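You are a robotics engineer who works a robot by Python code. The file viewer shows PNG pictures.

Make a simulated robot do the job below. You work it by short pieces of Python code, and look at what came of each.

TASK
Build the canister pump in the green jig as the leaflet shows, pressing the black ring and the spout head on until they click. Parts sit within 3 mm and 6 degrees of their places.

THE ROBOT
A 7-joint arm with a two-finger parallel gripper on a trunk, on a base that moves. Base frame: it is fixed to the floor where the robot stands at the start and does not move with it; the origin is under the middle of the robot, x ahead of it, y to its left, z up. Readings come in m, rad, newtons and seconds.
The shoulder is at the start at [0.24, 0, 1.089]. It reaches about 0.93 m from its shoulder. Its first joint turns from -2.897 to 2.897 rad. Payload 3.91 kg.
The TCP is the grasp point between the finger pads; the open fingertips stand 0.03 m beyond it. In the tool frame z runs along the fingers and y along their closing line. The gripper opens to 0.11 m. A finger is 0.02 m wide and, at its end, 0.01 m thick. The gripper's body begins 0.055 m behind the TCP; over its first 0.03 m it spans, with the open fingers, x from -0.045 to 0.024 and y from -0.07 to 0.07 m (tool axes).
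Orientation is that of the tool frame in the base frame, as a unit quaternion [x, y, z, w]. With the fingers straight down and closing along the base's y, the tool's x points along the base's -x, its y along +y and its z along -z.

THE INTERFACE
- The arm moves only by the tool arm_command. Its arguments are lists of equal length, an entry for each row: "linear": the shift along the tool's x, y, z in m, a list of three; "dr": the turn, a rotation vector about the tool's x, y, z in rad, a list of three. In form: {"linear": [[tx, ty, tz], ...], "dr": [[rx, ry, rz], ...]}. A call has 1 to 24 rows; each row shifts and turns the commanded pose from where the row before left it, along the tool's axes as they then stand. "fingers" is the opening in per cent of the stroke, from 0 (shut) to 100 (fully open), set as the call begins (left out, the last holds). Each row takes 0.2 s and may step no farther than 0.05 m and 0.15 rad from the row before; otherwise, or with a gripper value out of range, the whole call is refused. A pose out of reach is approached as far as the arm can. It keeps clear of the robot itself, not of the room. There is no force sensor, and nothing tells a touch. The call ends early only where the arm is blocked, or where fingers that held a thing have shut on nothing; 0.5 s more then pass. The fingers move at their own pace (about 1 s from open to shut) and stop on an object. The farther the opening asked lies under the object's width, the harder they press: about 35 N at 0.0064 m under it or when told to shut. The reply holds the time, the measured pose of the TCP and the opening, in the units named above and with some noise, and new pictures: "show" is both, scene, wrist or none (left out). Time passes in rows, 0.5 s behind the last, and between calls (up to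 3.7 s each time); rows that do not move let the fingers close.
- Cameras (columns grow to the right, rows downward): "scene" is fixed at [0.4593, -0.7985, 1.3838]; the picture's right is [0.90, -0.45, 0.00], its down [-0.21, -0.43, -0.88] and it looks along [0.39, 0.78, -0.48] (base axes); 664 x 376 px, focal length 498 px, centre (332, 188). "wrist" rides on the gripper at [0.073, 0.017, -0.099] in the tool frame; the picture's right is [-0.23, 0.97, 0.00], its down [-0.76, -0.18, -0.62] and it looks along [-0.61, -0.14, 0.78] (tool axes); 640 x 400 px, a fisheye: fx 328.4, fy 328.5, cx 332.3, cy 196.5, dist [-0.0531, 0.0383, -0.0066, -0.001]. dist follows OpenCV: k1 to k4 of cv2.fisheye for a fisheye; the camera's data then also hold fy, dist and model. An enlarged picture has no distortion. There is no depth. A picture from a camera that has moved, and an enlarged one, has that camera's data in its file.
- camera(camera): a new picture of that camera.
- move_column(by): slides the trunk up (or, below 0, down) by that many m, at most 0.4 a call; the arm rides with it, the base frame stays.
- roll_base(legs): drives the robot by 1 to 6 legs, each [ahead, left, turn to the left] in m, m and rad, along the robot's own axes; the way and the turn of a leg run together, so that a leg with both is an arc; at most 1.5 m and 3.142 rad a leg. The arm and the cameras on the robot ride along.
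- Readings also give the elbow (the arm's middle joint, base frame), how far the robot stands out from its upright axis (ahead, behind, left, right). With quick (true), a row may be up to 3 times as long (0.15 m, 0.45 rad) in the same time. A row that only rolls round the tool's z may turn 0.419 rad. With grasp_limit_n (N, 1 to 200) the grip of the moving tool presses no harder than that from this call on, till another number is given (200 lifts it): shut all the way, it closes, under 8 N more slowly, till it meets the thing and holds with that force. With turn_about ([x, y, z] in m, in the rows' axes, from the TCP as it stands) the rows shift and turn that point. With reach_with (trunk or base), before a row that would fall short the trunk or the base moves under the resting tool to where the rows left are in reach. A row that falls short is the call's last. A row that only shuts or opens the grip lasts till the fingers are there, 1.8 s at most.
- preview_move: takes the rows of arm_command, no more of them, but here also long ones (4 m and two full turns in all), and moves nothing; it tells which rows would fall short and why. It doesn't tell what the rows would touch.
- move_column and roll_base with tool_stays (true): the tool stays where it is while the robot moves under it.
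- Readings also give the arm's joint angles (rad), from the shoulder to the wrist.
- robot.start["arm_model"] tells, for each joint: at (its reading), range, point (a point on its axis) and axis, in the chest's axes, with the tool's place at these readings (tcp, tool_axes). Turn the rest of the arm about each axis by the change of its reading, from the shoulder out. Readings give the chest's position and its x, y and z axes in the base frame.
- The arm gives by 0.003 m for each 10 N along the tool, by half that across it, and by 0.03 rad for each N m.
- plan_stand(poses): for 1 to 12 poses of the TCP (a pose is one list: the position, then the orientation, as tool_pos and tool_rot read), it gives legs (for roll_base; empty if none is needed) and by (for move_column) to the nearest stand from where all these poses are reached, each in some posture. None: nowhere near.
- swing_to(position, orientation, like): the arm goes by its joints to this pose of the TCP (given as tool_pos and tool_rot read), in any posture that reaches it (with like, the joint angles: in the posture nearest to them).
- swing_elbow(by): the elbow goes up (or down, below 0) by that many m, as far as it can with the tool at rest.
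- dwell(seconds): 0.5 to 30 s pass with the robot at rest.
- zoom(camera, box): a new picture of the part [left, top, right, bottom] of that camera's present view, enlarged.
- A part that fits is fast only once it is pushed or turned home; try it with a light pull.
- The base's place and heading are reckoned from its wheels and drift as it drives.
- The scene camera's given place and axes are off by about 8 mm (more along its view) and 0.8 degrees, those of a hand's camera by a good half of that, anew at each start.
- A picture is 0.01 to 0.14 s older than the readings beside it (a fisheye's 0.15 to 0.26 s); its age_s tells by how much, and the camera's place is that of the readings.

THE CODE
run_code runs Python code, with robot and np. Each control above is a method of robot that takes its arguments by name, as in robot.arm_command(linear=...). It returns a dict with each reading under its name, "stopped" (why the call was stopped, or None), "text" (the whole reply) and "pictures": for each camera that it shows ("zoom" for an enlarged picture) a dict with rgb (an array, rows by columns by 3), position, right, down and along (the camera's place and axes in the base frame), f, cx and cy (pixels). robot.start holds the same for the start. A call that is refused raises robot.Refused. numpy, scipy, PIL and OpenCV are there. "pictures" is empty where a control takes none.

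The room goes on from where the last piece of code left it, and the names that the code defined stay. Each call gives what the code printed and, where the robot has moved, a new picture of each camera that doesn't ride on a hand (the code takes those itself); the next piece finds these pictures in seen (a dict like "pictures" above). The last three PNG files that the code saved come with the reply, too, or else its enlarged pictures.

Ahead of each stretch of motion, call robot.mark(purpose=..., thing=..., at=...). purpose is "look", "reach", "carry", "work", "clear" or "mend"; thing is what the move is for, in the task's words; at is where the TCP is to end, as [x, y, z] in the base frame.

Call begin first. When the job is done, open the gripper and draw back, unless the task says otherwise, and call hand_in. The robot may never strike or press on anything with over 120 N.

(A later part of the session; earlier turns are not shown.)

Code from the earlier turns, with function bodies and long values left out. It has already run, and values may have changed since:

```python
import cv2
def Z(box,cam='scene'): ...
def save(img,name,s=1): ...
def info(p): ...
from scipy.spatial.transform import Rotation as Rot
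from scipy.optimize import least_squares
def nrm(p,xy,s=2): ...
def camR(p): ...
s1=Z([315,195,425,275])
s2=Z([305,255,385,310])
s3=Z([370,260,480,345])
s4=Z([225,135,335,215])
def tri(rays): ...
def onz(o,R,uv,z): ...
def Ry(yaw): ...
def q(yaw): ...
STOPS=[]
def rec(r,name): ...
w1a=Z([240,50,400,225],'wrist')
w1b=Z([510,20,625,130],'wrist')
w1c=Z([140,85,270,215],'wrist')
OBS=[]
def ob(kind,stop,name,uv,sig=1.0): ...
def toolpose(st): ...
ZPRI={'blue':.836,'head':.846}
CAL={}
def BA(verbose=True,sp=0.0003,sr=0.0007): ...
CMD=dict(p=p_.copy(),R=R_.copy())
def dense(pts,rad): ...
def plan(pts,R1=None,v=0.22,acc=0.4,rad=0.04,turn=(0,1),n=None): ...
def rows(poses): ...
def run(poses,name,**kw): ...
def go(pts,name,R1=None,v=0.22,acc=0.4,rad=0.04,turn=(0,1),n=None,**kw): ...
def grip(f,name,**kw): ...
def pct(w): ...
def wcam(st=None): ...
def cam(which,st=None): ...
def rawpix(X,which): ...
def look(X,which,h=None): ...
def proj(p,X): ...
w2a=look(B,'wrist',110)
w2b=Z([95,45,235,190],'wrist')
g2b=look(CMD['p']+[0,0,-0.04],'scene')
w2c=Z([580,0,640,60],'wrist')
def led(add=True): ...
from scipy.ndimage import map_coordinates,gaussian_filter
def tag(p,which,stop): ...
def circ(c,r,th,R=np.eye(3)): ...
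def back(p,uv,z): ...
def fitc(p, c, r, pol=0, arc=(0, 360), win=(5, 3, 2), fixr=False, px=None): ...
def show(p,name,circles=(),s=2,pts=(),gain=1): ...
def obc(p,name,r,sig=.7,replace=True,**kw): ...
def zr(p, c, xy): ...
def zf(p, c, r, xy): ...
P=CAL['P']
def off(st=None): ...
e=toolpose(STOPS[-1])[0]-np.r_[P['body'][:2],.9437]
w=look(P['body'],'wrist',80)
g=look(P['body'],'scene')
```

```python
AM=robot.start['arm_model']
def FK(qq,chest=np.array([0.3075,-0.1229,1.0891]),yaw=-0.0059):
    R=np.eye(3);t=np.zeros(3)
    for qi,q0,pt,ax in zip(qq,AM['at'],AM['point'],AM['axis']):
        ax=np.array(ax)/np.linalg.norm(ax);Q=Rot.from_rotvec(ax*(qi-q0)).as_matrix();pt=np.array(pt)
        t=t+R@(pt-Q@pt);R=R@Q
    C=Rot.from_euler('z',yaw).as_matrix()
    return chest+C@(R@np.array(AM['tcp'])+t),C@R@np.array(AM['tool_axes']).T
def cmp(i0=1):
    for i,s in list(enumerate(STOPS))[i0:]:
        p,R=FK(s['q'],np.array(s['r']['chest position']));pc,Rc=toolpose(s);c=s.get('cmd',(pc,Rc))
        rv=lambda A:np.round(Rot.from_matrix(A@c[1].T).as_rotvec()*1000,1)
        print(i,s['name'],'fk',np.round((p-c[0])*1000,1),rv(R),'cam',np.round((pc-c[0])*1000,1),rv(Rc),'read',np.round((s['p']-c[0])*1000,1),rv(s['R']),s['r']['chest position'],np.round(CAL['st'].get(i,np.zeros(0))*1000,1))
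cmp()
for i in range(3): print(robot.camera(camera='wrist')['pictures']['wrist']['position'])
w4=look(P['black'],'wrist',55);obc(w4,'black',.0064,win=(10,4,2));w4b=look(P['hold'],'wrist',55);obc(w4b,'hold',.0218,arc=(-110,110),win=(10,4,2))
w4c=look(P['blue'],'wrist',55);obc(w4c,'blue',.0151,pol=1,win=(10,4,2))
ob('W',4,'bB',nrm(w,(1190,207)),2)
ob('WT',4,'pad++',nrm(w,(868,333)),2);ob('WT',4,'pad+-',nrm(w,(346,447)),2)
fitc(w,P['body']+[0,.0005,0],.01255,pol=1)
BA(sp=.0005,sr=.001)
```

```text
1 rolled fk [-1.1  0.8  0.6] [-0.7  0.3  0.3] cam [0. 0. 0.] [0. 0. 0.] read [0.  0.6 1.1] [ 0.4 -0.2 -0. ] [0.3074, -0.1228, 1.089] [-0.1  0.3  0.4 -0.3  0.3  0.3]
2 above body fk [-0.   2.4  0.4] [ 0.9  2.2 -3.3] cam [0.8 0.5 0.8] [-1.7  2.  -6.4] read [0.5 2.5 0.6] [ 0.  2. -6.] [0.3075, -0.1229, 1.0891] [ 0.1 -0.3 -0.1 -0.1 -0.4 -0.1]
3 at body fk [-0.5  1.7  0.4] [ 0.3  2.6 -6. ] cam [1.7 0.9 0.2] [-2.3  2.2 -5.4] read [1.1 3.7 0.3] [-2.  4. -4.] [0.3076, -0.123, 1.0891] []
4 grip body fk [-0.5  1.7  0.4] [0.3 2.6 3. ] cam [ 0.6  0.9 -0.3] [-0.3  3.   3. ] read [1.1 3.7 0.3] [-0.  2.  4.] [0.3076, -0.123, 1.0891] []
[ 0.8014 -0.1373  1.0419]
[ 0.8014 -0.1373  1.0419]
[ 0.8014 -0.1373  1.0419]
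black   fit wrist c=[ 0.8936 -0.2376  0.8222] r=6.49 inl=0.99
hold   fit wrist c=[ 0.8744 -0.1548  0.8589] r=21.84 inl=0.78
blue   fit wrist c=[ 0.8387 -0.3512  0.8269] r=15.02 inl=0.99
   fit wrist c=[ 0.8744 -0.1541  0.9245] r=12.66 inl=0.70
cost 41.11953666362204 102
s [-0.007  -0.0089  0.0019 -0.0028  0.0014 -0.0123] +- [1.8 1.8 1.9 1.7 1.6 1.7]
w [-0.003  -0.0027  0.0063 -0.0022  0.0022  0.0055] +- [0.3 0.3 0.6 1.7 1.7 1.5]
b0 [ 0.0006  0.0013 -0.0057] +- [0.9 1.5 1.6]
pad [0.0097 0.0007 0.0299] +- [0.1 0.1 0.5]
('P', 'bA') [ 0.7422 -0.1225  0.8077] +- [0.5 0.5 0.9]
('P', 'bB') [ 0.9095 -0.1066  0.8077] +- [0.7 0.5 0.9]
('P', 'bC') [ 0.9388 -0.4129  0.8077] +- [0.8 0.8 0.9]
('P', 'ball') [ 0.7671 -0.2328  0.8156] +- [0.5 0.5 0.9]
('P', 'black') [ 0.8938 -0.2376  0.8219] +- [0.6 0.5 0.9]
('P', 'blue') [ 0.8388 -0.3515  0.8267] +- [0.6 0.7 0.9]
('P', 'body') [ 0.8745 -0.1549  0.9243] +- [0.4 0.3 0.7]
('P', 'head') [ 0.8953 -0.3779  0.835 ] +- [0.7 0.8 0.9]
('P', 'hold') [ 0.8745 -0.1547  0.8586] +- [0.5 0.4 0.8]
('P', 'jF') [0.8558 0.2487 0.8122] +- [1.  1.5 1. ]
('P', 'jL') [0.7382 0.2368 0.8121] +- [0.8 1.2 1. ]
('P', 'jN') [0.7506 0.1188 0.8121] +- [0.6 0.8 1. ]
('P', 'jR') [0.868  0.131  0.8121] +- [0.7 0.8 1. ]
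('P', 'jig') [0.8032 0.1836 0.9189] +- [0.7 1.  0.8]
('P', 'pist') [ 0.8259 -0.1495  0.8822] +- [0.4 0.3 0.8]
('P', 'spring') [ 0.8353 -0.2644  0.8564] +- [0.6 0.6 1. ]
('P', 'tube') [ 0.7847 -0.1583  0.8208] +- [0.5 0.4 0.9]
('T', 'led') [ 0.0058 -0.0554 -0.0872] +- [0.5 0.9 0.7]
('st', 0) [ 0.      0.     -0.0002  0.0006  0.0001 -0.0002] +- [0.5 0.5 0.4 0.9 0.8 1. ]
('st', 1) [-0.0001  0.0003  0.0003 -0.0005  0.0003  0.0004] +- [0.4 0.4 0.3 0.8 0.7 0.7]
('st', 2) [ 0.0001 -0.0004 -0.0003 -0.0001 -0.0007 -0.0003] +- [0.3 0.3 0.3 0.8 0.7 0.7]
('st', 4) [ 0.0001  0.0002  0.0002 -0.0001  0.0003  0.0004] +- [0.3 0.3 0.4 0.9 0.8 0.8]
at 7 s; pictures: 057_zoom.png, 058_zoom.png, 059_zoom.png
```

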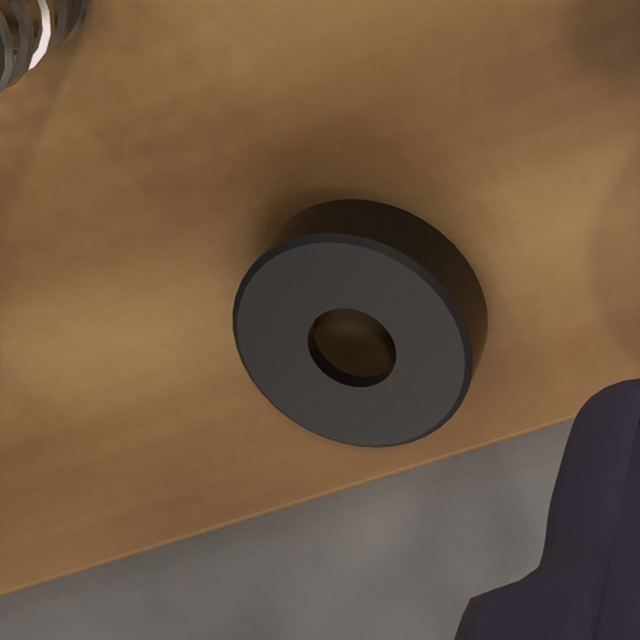

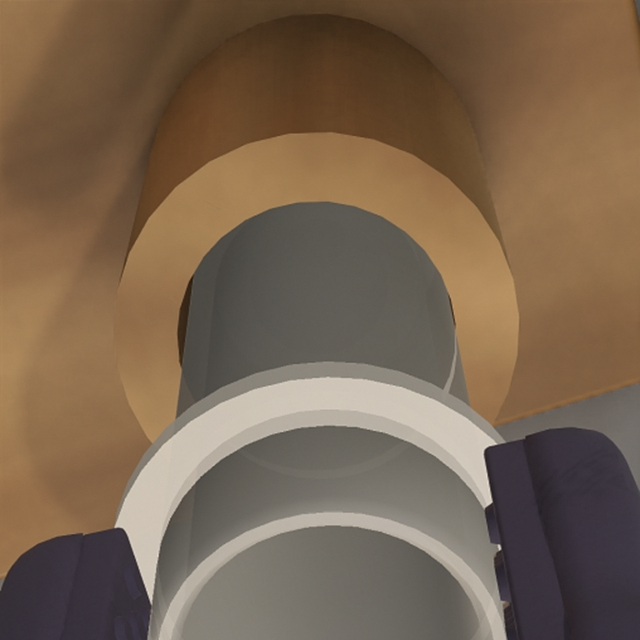

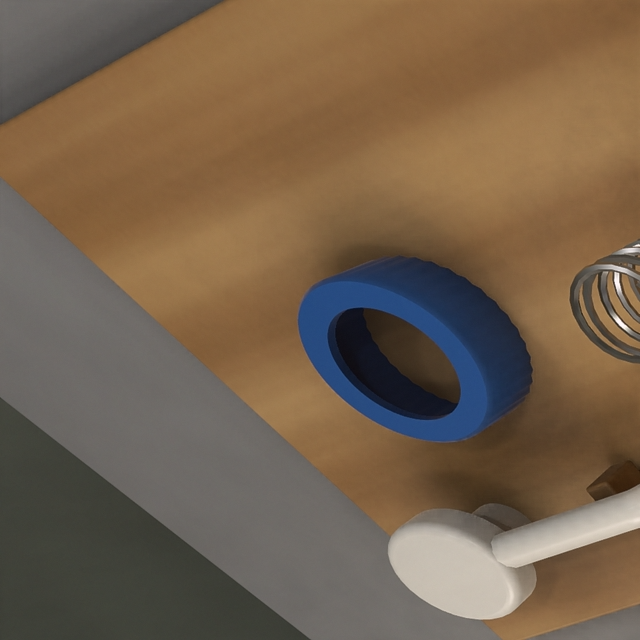

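```python
P=CAL['P'];J=P['jig'].copy()
def mk(purpose,thing,at): robot.mark(purpose=purpose,thing=thing,at=[round(float(x),4) for x in at])
ps=plan([[.8736,-.155,1.08],[J[0]-.0008,J[1]-.0007,1.08],[J[0]-.0008,J[1]-.0007,1.059]],rad=[.065,.04],v=.22,acc=.3)
print(robot.preview_move(**rows(ps))['text'])
mk('carry','pump body',[J[0],J[1],.954])
r=run(ps,'body above jig')
w=look(J,'wrist',55);g=look(J+[0,0,.015],'scene');g2=look(J+[0,0,.07],'scene',45)
show(w,'a.png',[(J,.015),(J,.0183)]);show(g,'b.png',[(J,.015)]);show(g2,'c.png');led()
```

```text
every row is in reach
[5] body above jig rows 15 t=10.2 stopped=None w=0.0274 cmd [0.8024 0.1829 1.059 ] | cam-cmd mm [0.73 1.85 2.61] read-cmd [0.1 1.7 2.1] rot mrad [-0.   2.6  0.9] q [-1.545, 1.791, 1.309, 1.691, 1.314, 1.801, 2.927] elbow [0.4549, 0.2255, 1.178]
led pred [331.81   187.5684] found [331.1786 193.25  ] [328 190   6   6  28]
at 10 s; pictures: scene, a.png, b.png, c.png
```

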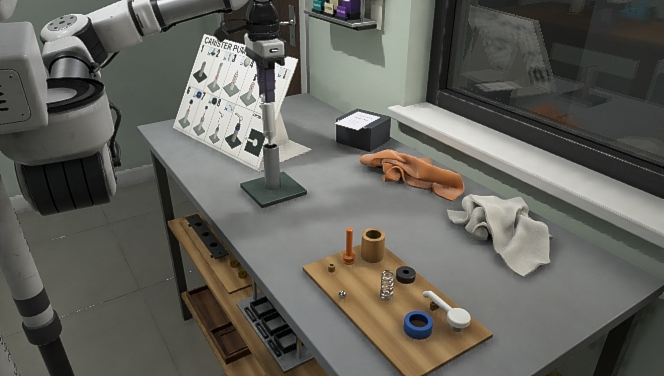

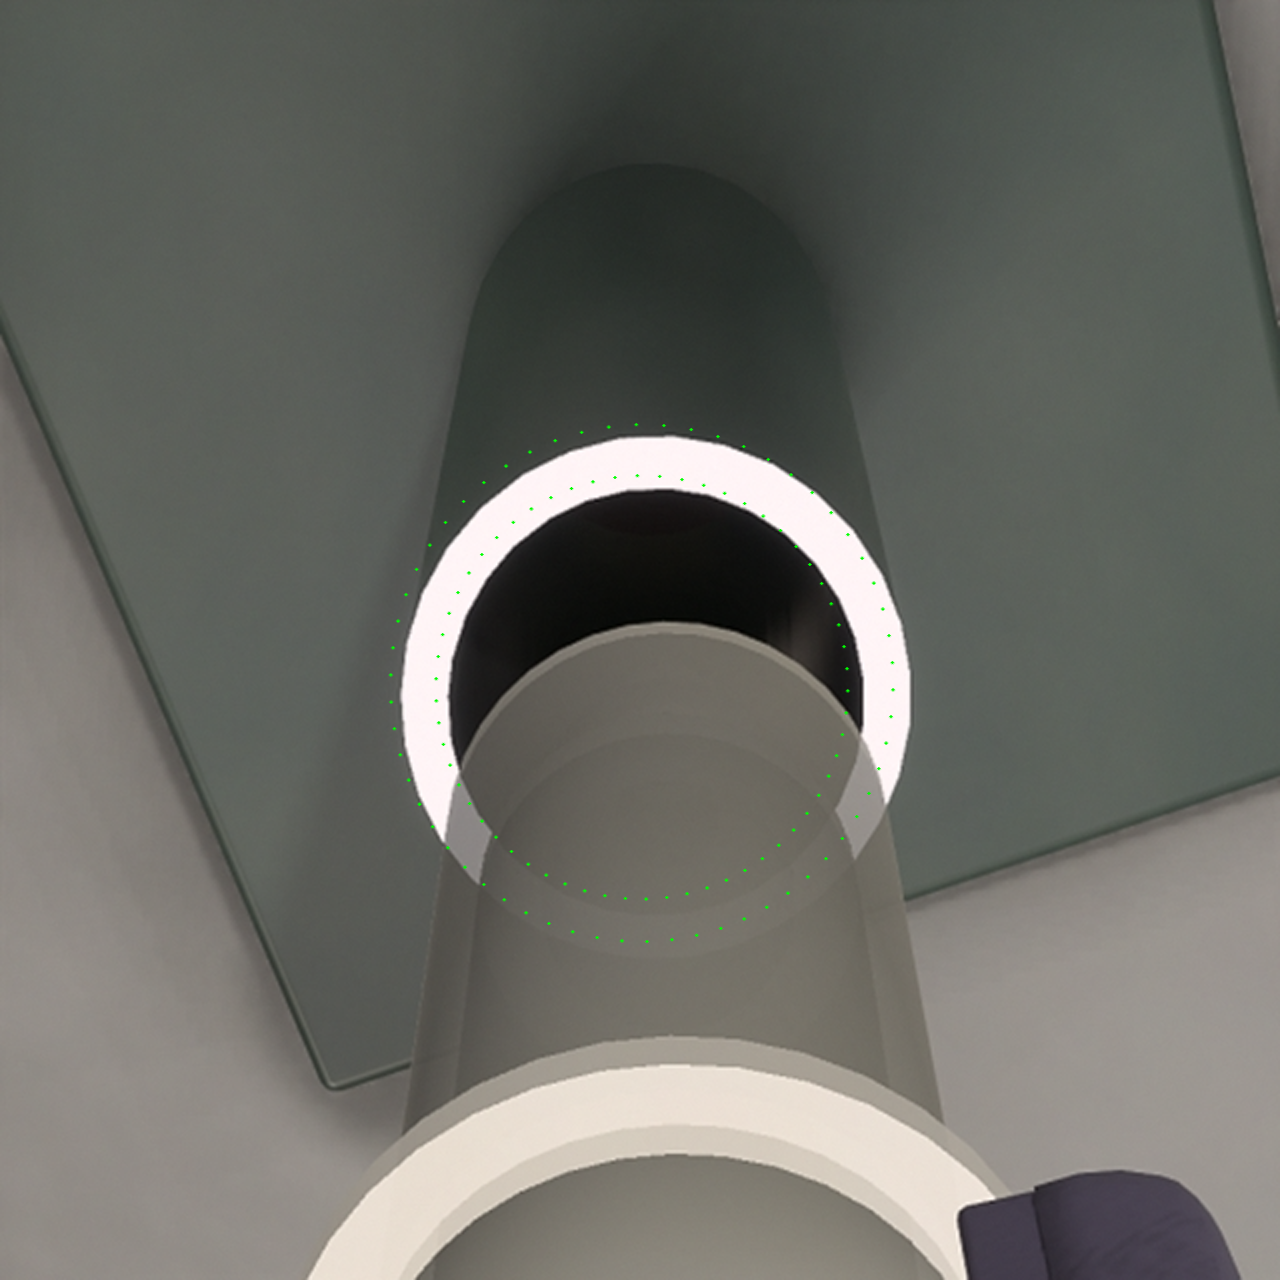

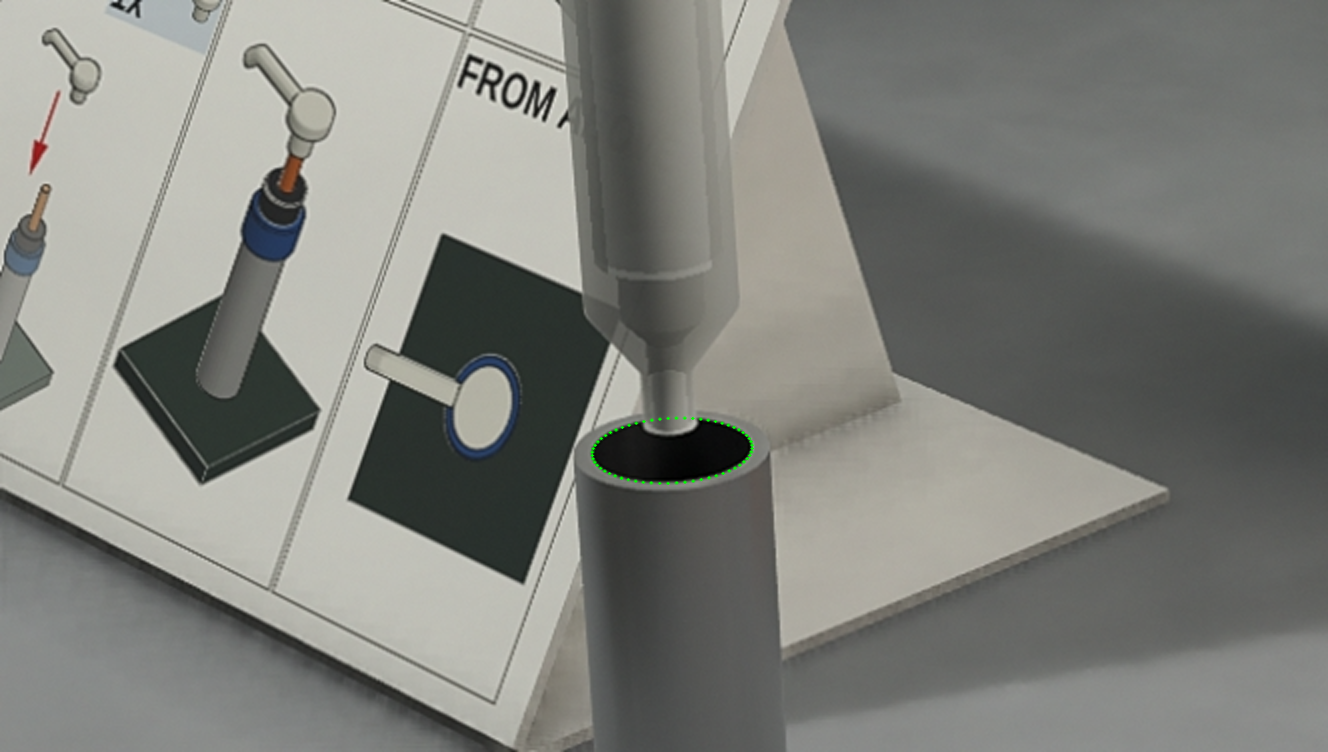

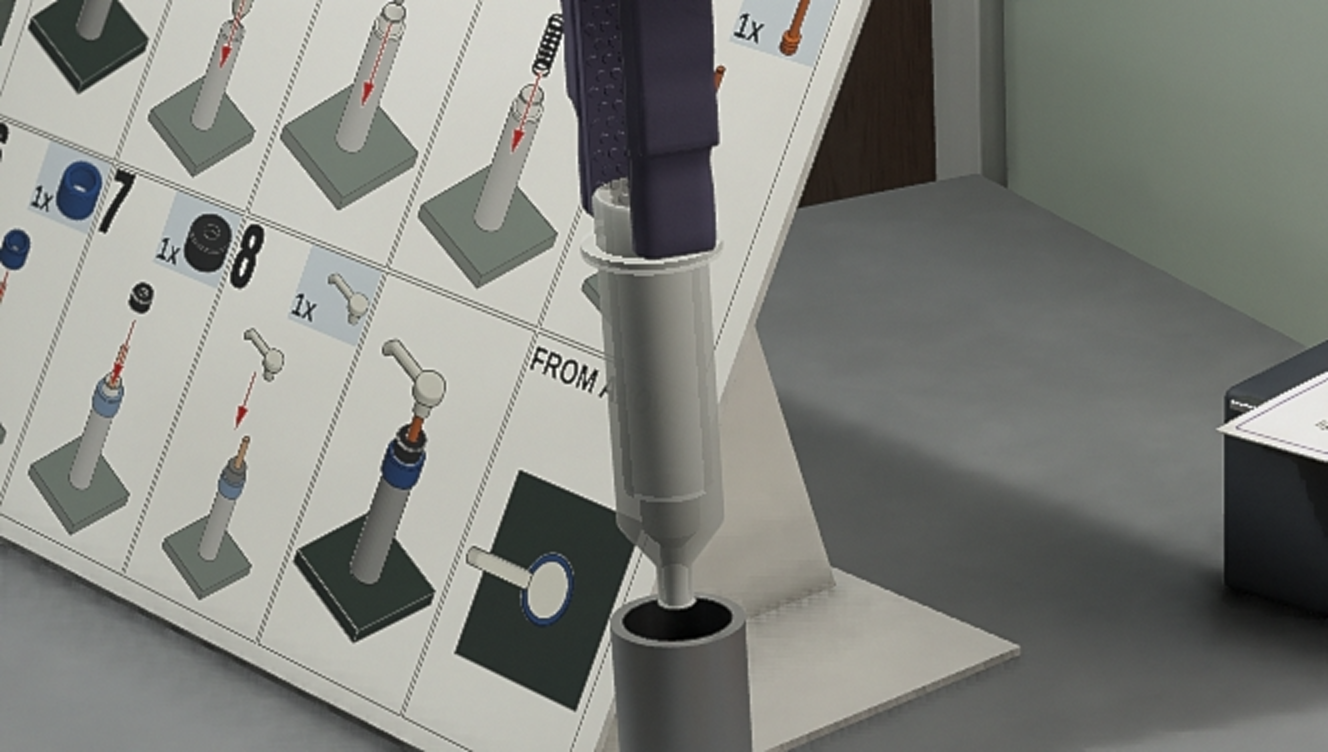

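```python
def refresh():
    st=STOPS[-1];w=robot.camera(camera='wrist')['pictures']['wrist'];print('settle',np.round((w['position']-st['cp'])*1000,1));st.update(cp=w['position'].copy(),cR=camR(w),img=w)
def xy2(cw,cs,st=None):
    ow=wcam(st)[0][:2];os_=CAL['ps'][:2];dw=np.array(cw)[:2]-ow;ds=np.array(cs)[:2]-os_
    t=np.linalg.solve(np.c_[dw,-ds],os_-ow);return ow+t[0]*dw
def sil(p,c,r,z0,z1,win=4,n=25,sides=(-1,1),pol=0):
    # silhouette edges of an upright cylinder; gives a point on the axis' azimuth
    o,_=cam(p['which'],STOPS[p['stop']]);c=np.array(c[:2],float);im=gaussian_filter(p['rgb'].astype(float),(.7,.7,0));zs=np.linspace(z0,z1,n)
    d=c-o[:2];D=np.linalg.norm(d);a0=np.arctan2(d[1],d[0]);ha=np.arcsin(r/D);L=D*np.cos(ha);res=[]
    mpp=np.linalg.norm(np.r_[c,z0]-o)/p['f']
    for sgn in sides:
        t=np.arange(-win,win+.01,.1)*mpp/L;a=a0+sgn*(ha+t)
        X=np.stack(np.broadcast_arrays(o[0]+L*np.cos(a)[None],o[1]+L*np.sin(a)[None],zs[:,None]),-1);Q=proj(p,X)
        V=np.stack([map_coordinates(im[...,k],[Q[...,1]-.5,Q[...,0]-.5],order=3,mode='nearest') for k in range(3)],-1)
        G=np.gradient(V,axis=1);g=(np.linalg.norm(G,axis=2) if pol==0 else pol*G.sum(2));g=(g/(np.abs(g).max(1)[:,None]+.3)).mean(0);j=g.argmax();res.append(a[j])
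        p.setdefault('pts',[]).extend([X[0,j],X[-1,j]])
        if j in(0,len(t)-1): print('   sil edge at window end')
    if len(sides)==2: am=np.mean(res);rr=D*np.sin((res[1]-res[0])/2)
    else: am=res[0]-sides[0]*ha;rr=r
    cc=o[:2]+D*np.array([np.cos(am),np.sin(am)]);print(f"   sil {p['which']} c={cc} r={rr*1000:.2f}");return cc
refresh()
OBS[:]=[o for o in OBS if o[1]!=5];led()
w=look(J,'wrist',55);g=look(J+[0,0,.02],'scene')
jw,_=fitc(w,J+[.001,.001,0],.015,pol=1,arc=(-100,100),win=(10,4,2));js,_=fitc(g,J,.015,pol=1,arc=(-140,140))
ob('W',5,'jig',nrm(w,proj(w,jw),1),.7)
bw=sil(w,J+[0,.001,0],.0145,.952,.975,win=10);bs=sil(g,J,.0145,.955,.972)
print('jig',xy2(jw,js),'body',xy2(bw,bs),'diff mm',(xy2(bw,bs)-xy2(jw,js))*1000)
w5=look(np.r_[J[:2],.812],'wrist',85)
show(w,'a.png',pts=w['pts']);show(g,'b.png',pts=g['pts']);show(w5,'c.png',pts=[P[k] for k in('jL','jN','jR','jF')]);cmp(5)
```

```text
settle [0. 0. 0.]
led pred [331.81   187.5684] found [331.1786 193.25  ] [328 190   6   6  28]
   fit wrist c=[0.8045 0.1844 0.9189] r=15.16 inl=0.99
   fit scene c=[0.8032 0.1839 0.9189] r=14.95 inl=1.00
   sil wrist c=[0.8033 0.1852] r=14.27
   sil scene c=[0.803  0.1837] r=14.39
jig [0.8035 0.1846] body [0.8035 0.1851] diff mm [0.0634 0.5356]
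5 body above jig fk [-2.4  2.2  1.7] [0.5 3.7 4.2] cam [0.7 1.9 2.6] [-0.   2.6  0.9] read [0.1 1.7 2.1] [-0.  2.  4.] [0.3075, -0.123, 1.0886] []
at 10 s; pictures: a.png, b.png, c.png
```

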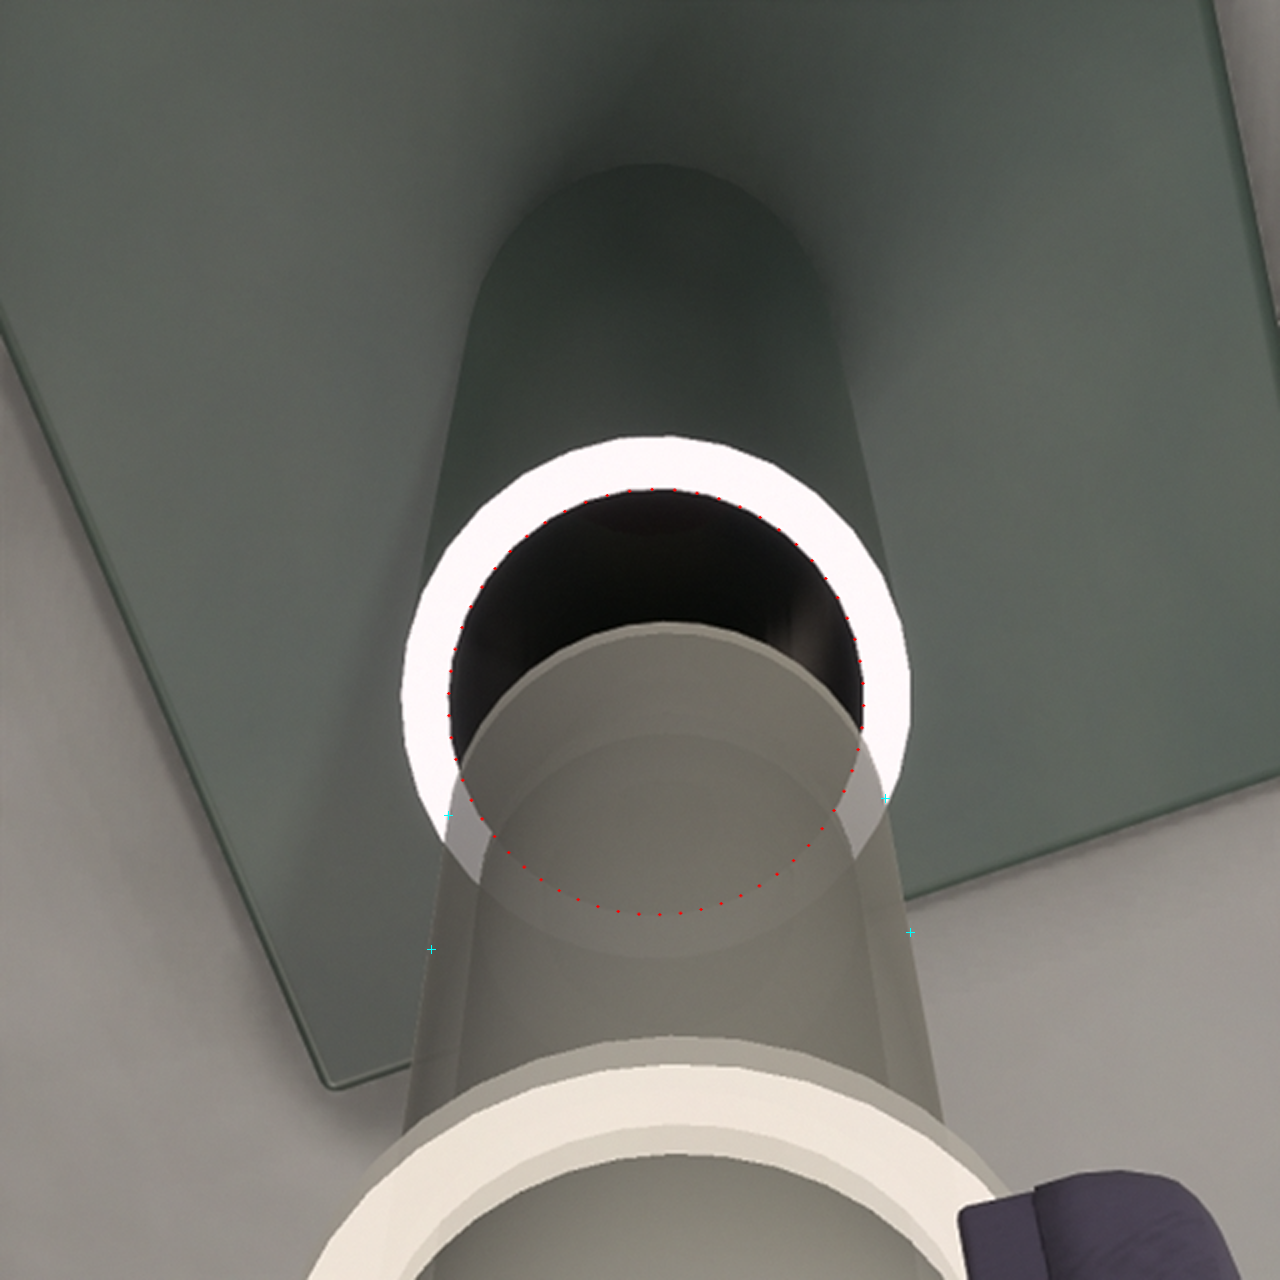

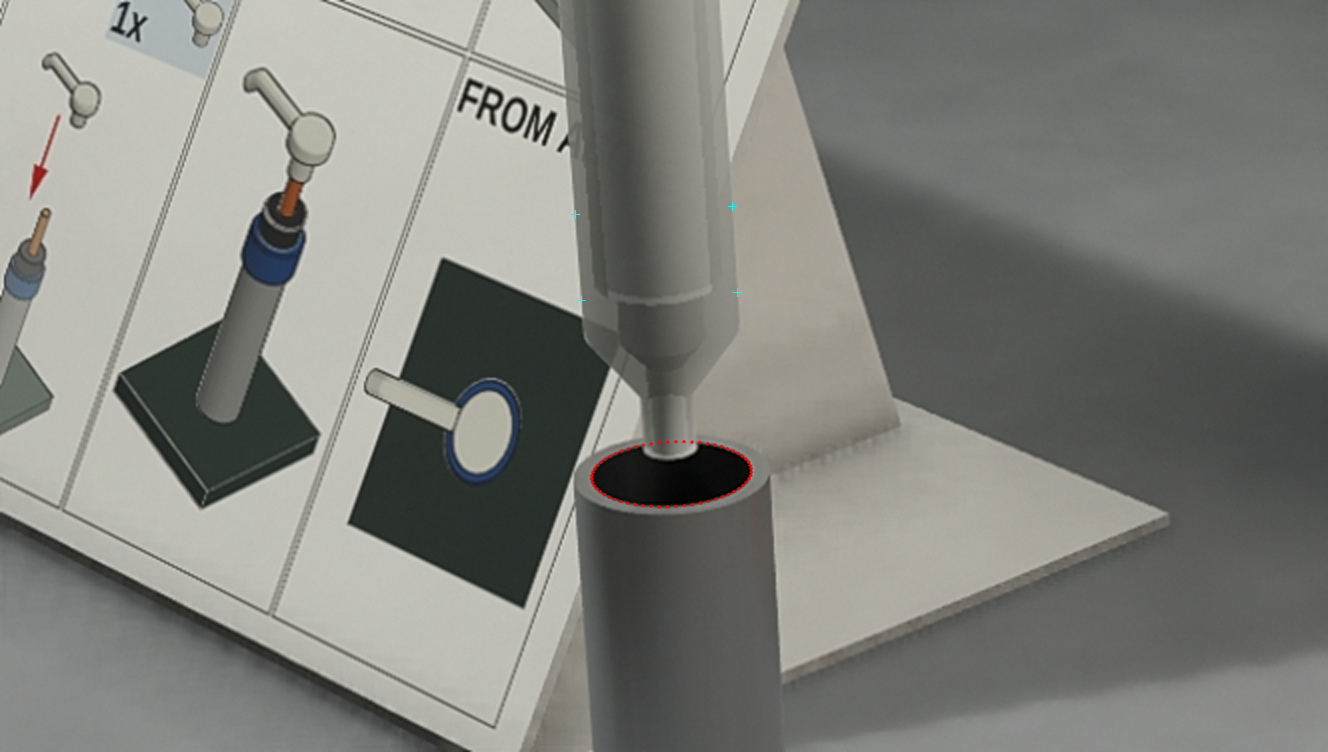

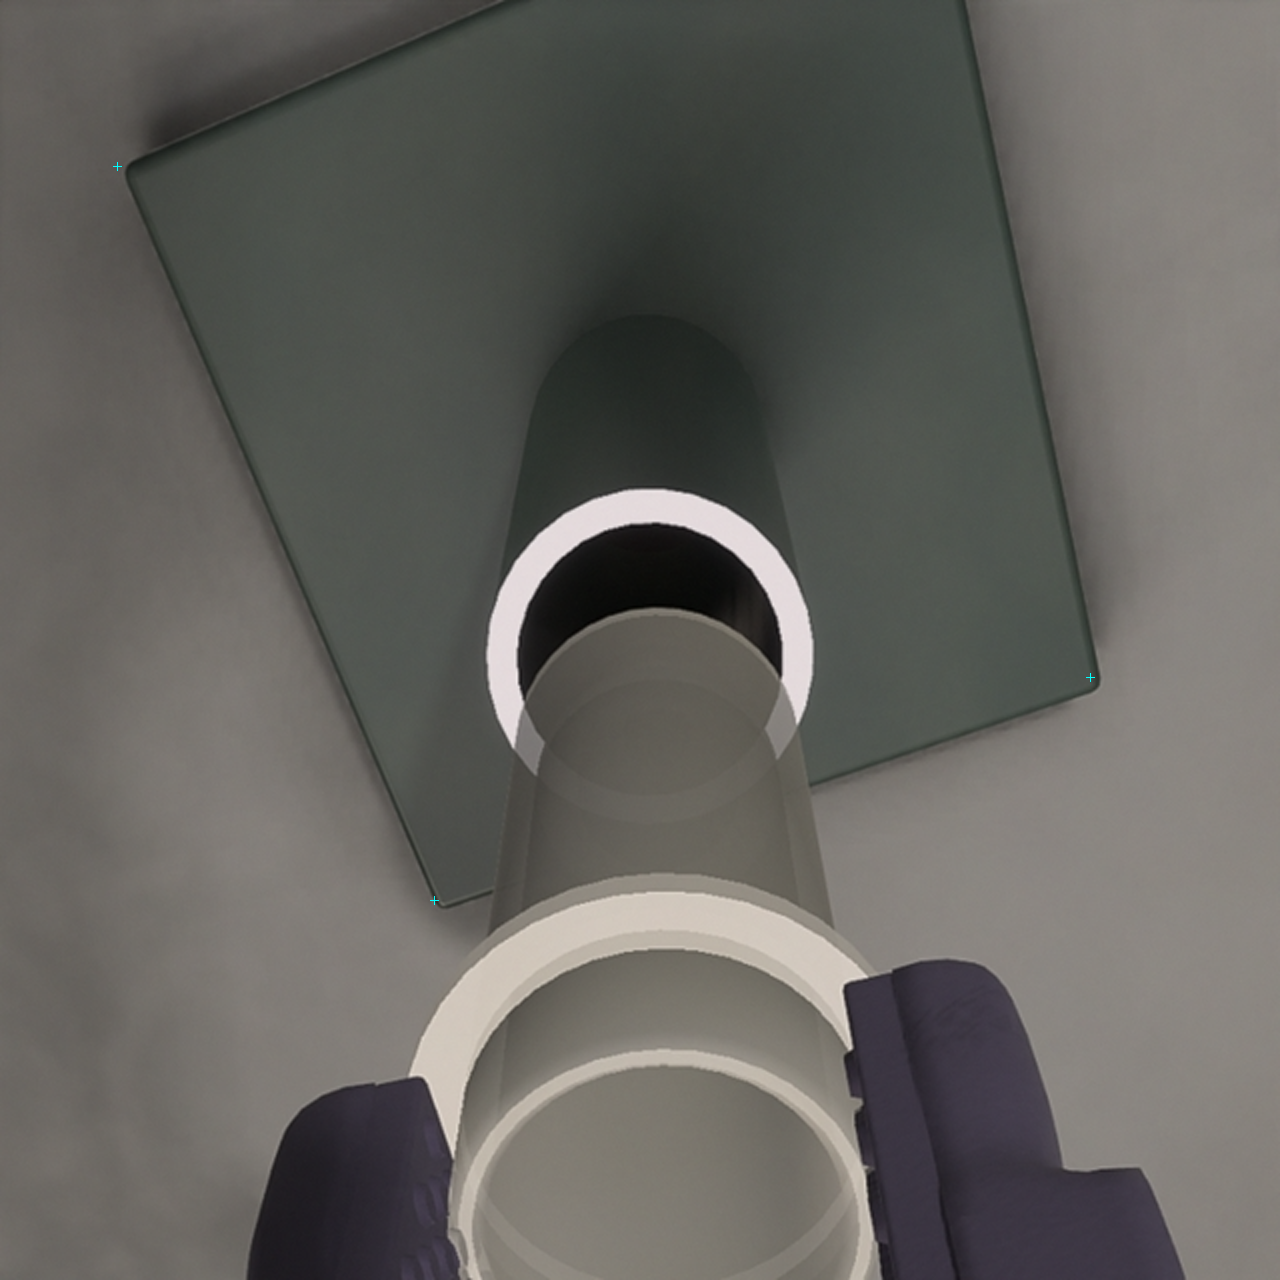

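```python
for k,xy in dict(jN=(128,177),jR=(442,905),jF=(1097,688)).items(): ob('W',5,k,nrm(w5,xy),2)
c=CMD['p']+[-.0001,-.0006,0]
r=go([[c[0],c[1],1.045],[c[0],c[1],.9532]],'body seated',v=.06,acc=.1,rad=.005)
w=look(J+[0,0,.016],'wrist',70);g=look(J+[0,0,.02],'scene');led()
show(w,'a.png',[(J+[0,0,.016],.01255)]);show(g,'b.png',[(J,.0183)]);cmp(6)
```

```text
[6] body seated rows 12 t=12.8 stopped=None w=0.0274 cmd [0.8023 0.1823 0.9532] | cam-cmd mm [-0.84  0.84  1.69] read-cmd [0.7 1.8 1.9] rot mrad [-2.5 -3.4  2.7] q [-1.569, 1.653, 1.454, 1.792, 1.464, 1.663, 2.899] elbow [0.4481, 0.2356, 1.1228]
led pred [333.9402 188.6213] found [339.26 187.86] [336 185   6   6  25]
6 body seated fk [-0.6  1.4  2.2] [-1.2 -3.   3.8] cam [-0.8  0.8  1.7] [-2.5 -3.4  2.7] read [0.7 1.8 1.9] [-2. -4.  2.] [0.3072, -0.123, 1.0888] []
at 13 s; pictures: scene, a.png, b.png
```

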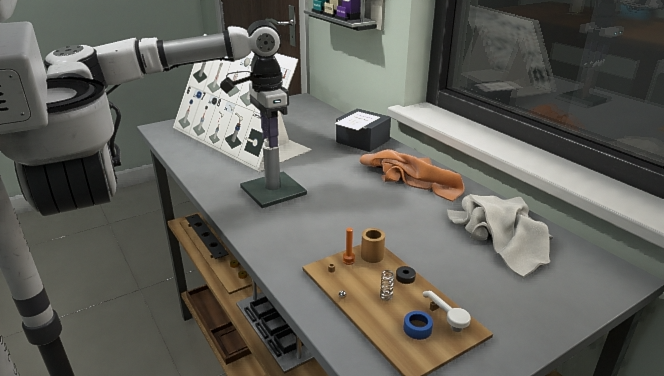

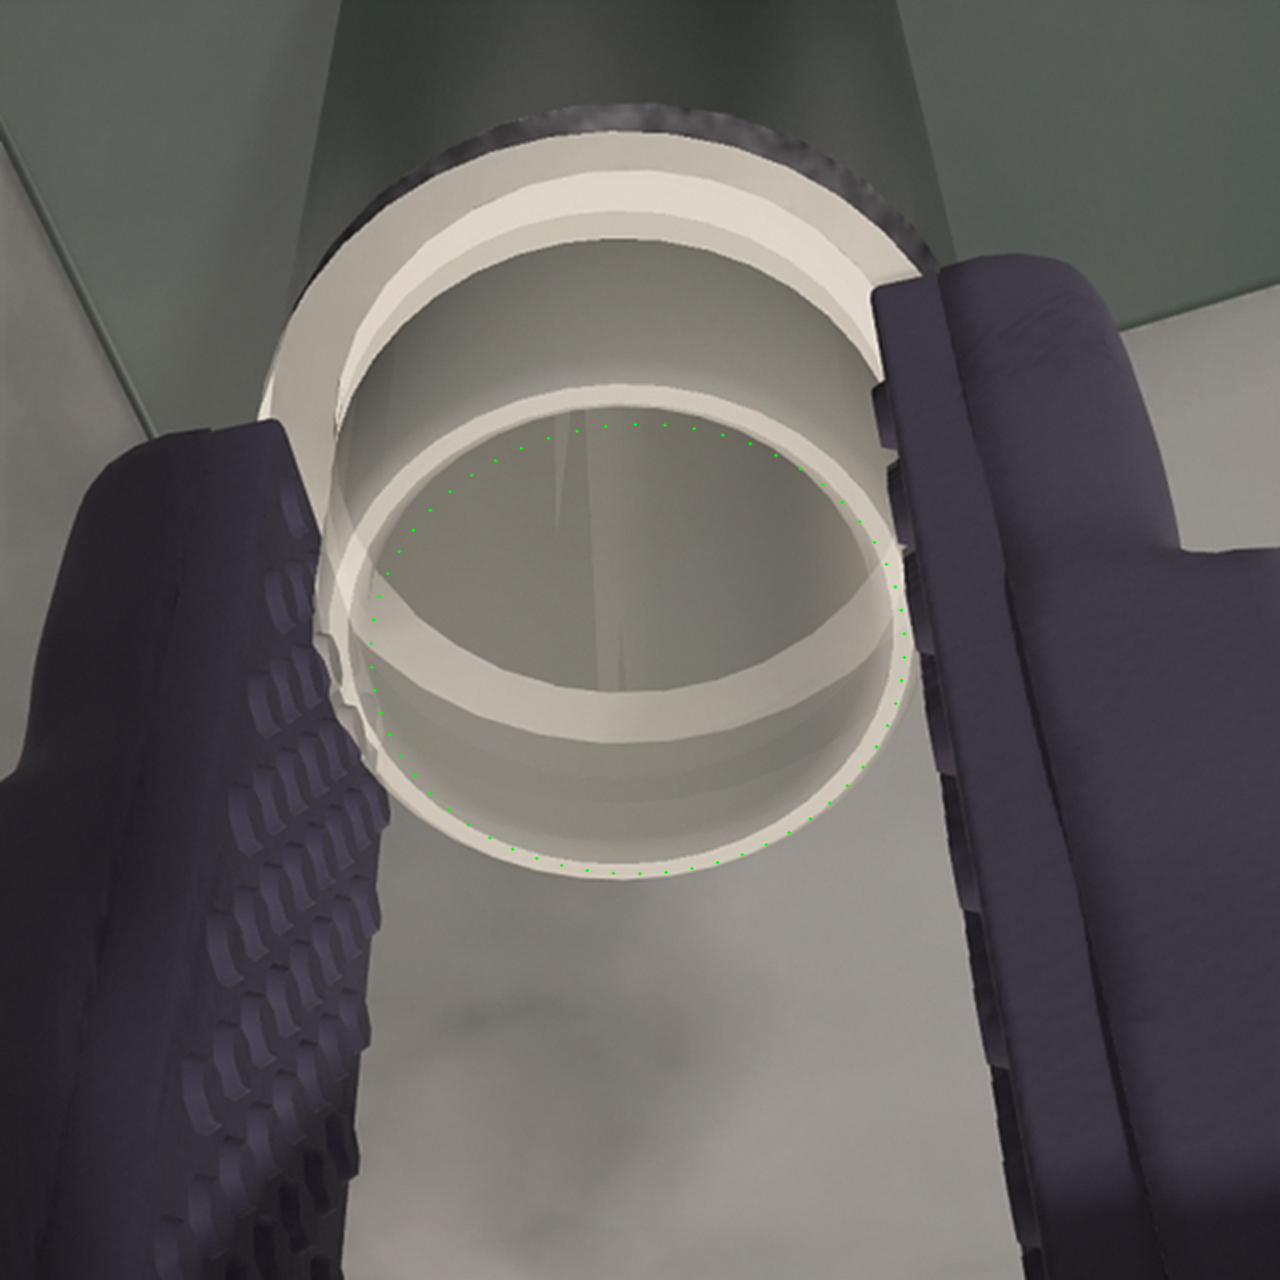

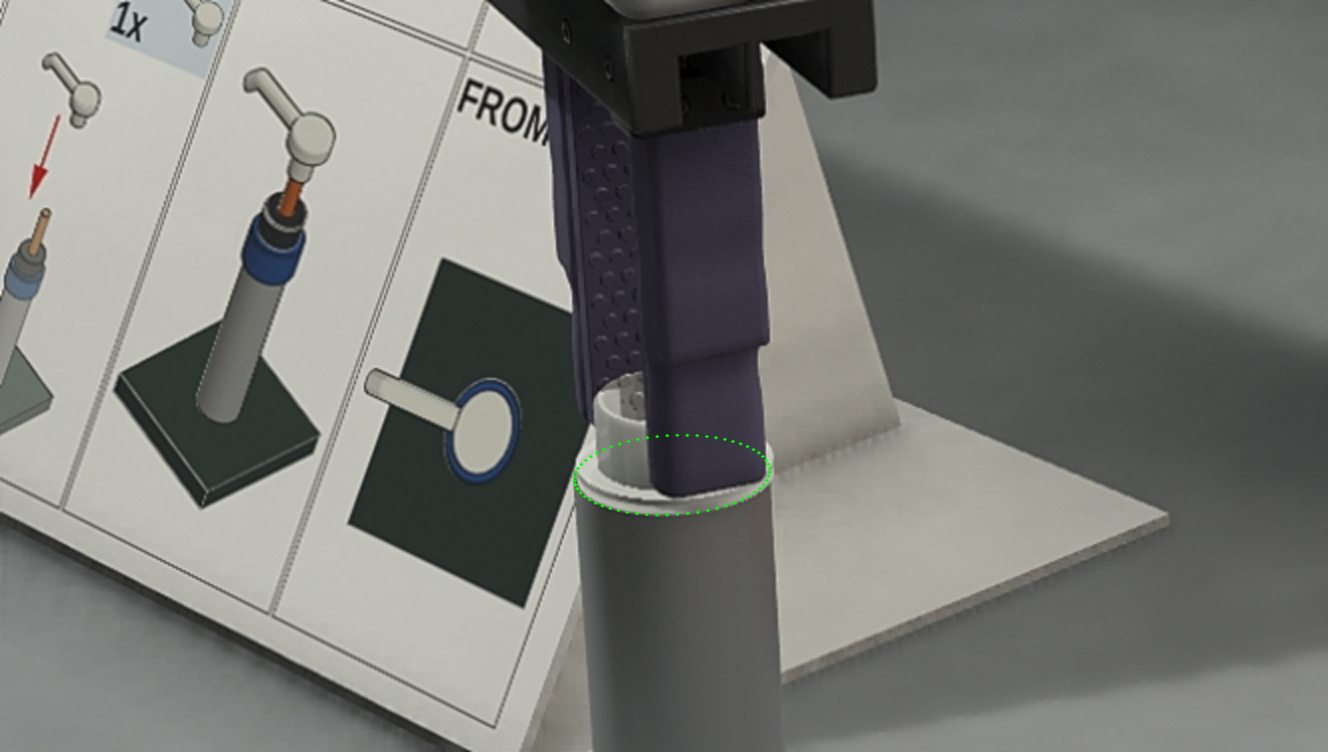

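```python
obc(w,'jig',.0183,arc=(-55,55),c=J+[-.001,-.0007,0],win=(10,4,2),fixr=True,sig=2)
BA(False,sp=.0008,sr=.001);P=CAL['P'];print({k:np.round(v*1000,1) for k,v in CAL['st'].items()});print(P['jig'],P['ball'])
c=CMD['p'].copy()
mk('clear','pump body',[c[0],c[1],.99])
r=grip(pct(.040),'release body')
b=P['ball']
mk('reach','ball',[b[0],b[1],.841])
r=go([[c[0],c[1],1.0],[b[0]-.0007,b[1]-.0007,.93],[b[0]-.0007,b[1]-.0007,.868]],'above ball',rad=[.028,.045],v=.25)
w=look(b,'wrist',70);g=look(b+[0,0,.01],'scene');led();gj=look(J+[0,0,.01],'scene')
show(w,'a.png',pts=[b]);show(g,'b.png',pts=[b]);show(gj,'c.png');cmp(8)
```

```text
jig   fit wrist c=[0.802  0.1831 0.9189] r=18.30 inl=0.86
{0: array([ 0. ,  0.1,  0.2,  0.3, -0.3, -0.3]), 1: array([-0.3,  0.5,  0.7, -0.5,  0.2,  0.2]), 2: array([ 0.1, -0.4, -0.2,  0.1, -0.8, -0.3]), 4: array([ 0. ,  0.2,  0.2, -0.1,  0.2,  0.4]), 5: array([-1.1, -0.7, -1.1, -0. ,  0.2, -0.1]), 6: array([1.3, 0.5, 0.1, 0. , 0.7, 0.3])}
[0.8029 0.1837 0.9193] [ 0.7669 -0.233   0.8156]
[7] release body rows 1 t=13.6 stopped=None w=0.0404 cmd [0.8023 0.1823 0.9532] | cam-cmd mm [0.74 0.73 0.1 ] read-cmd [0.9 1.3 0.7] rot mrad [1.1 3.9 3.2] q [-1.567, 1.653, 1.459, 1.792, 1.466, 1.665, 2.897] elbow [0.4478, 0.236, 1.1217]
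[8] above ball rows 14 t=17.0 stopped=None w=0.0404 cmd [ 0.7662 -0.2337  0.868 ] | cam-cmd mm [-0.08 -1.22  1.25] read-cmd [1.1 0.9 2. ] rot mrad [1.9 4.4 3.3] q [-0.822, 1.677, 1.665, 2.244, 1.543, 1.433, 1.717] elbow [0.6798, 0.1158, 1.1258]
led pred [333.6083 190.8989] found [335.5    190.7105] [332 187   7   7  38]
8 above ball fk [-0.2 -0.   1.2] [1.5 3.2 3.8] cam [-0.1 -1.2  1.2] [1.9 4.4 3.3] read [1.1 0.9 2. ] [2. 6. 6.] [0.3075, -0.123, 1.0886] []
at 17 s; pictures: scene, a.png, b.png, c.png
```

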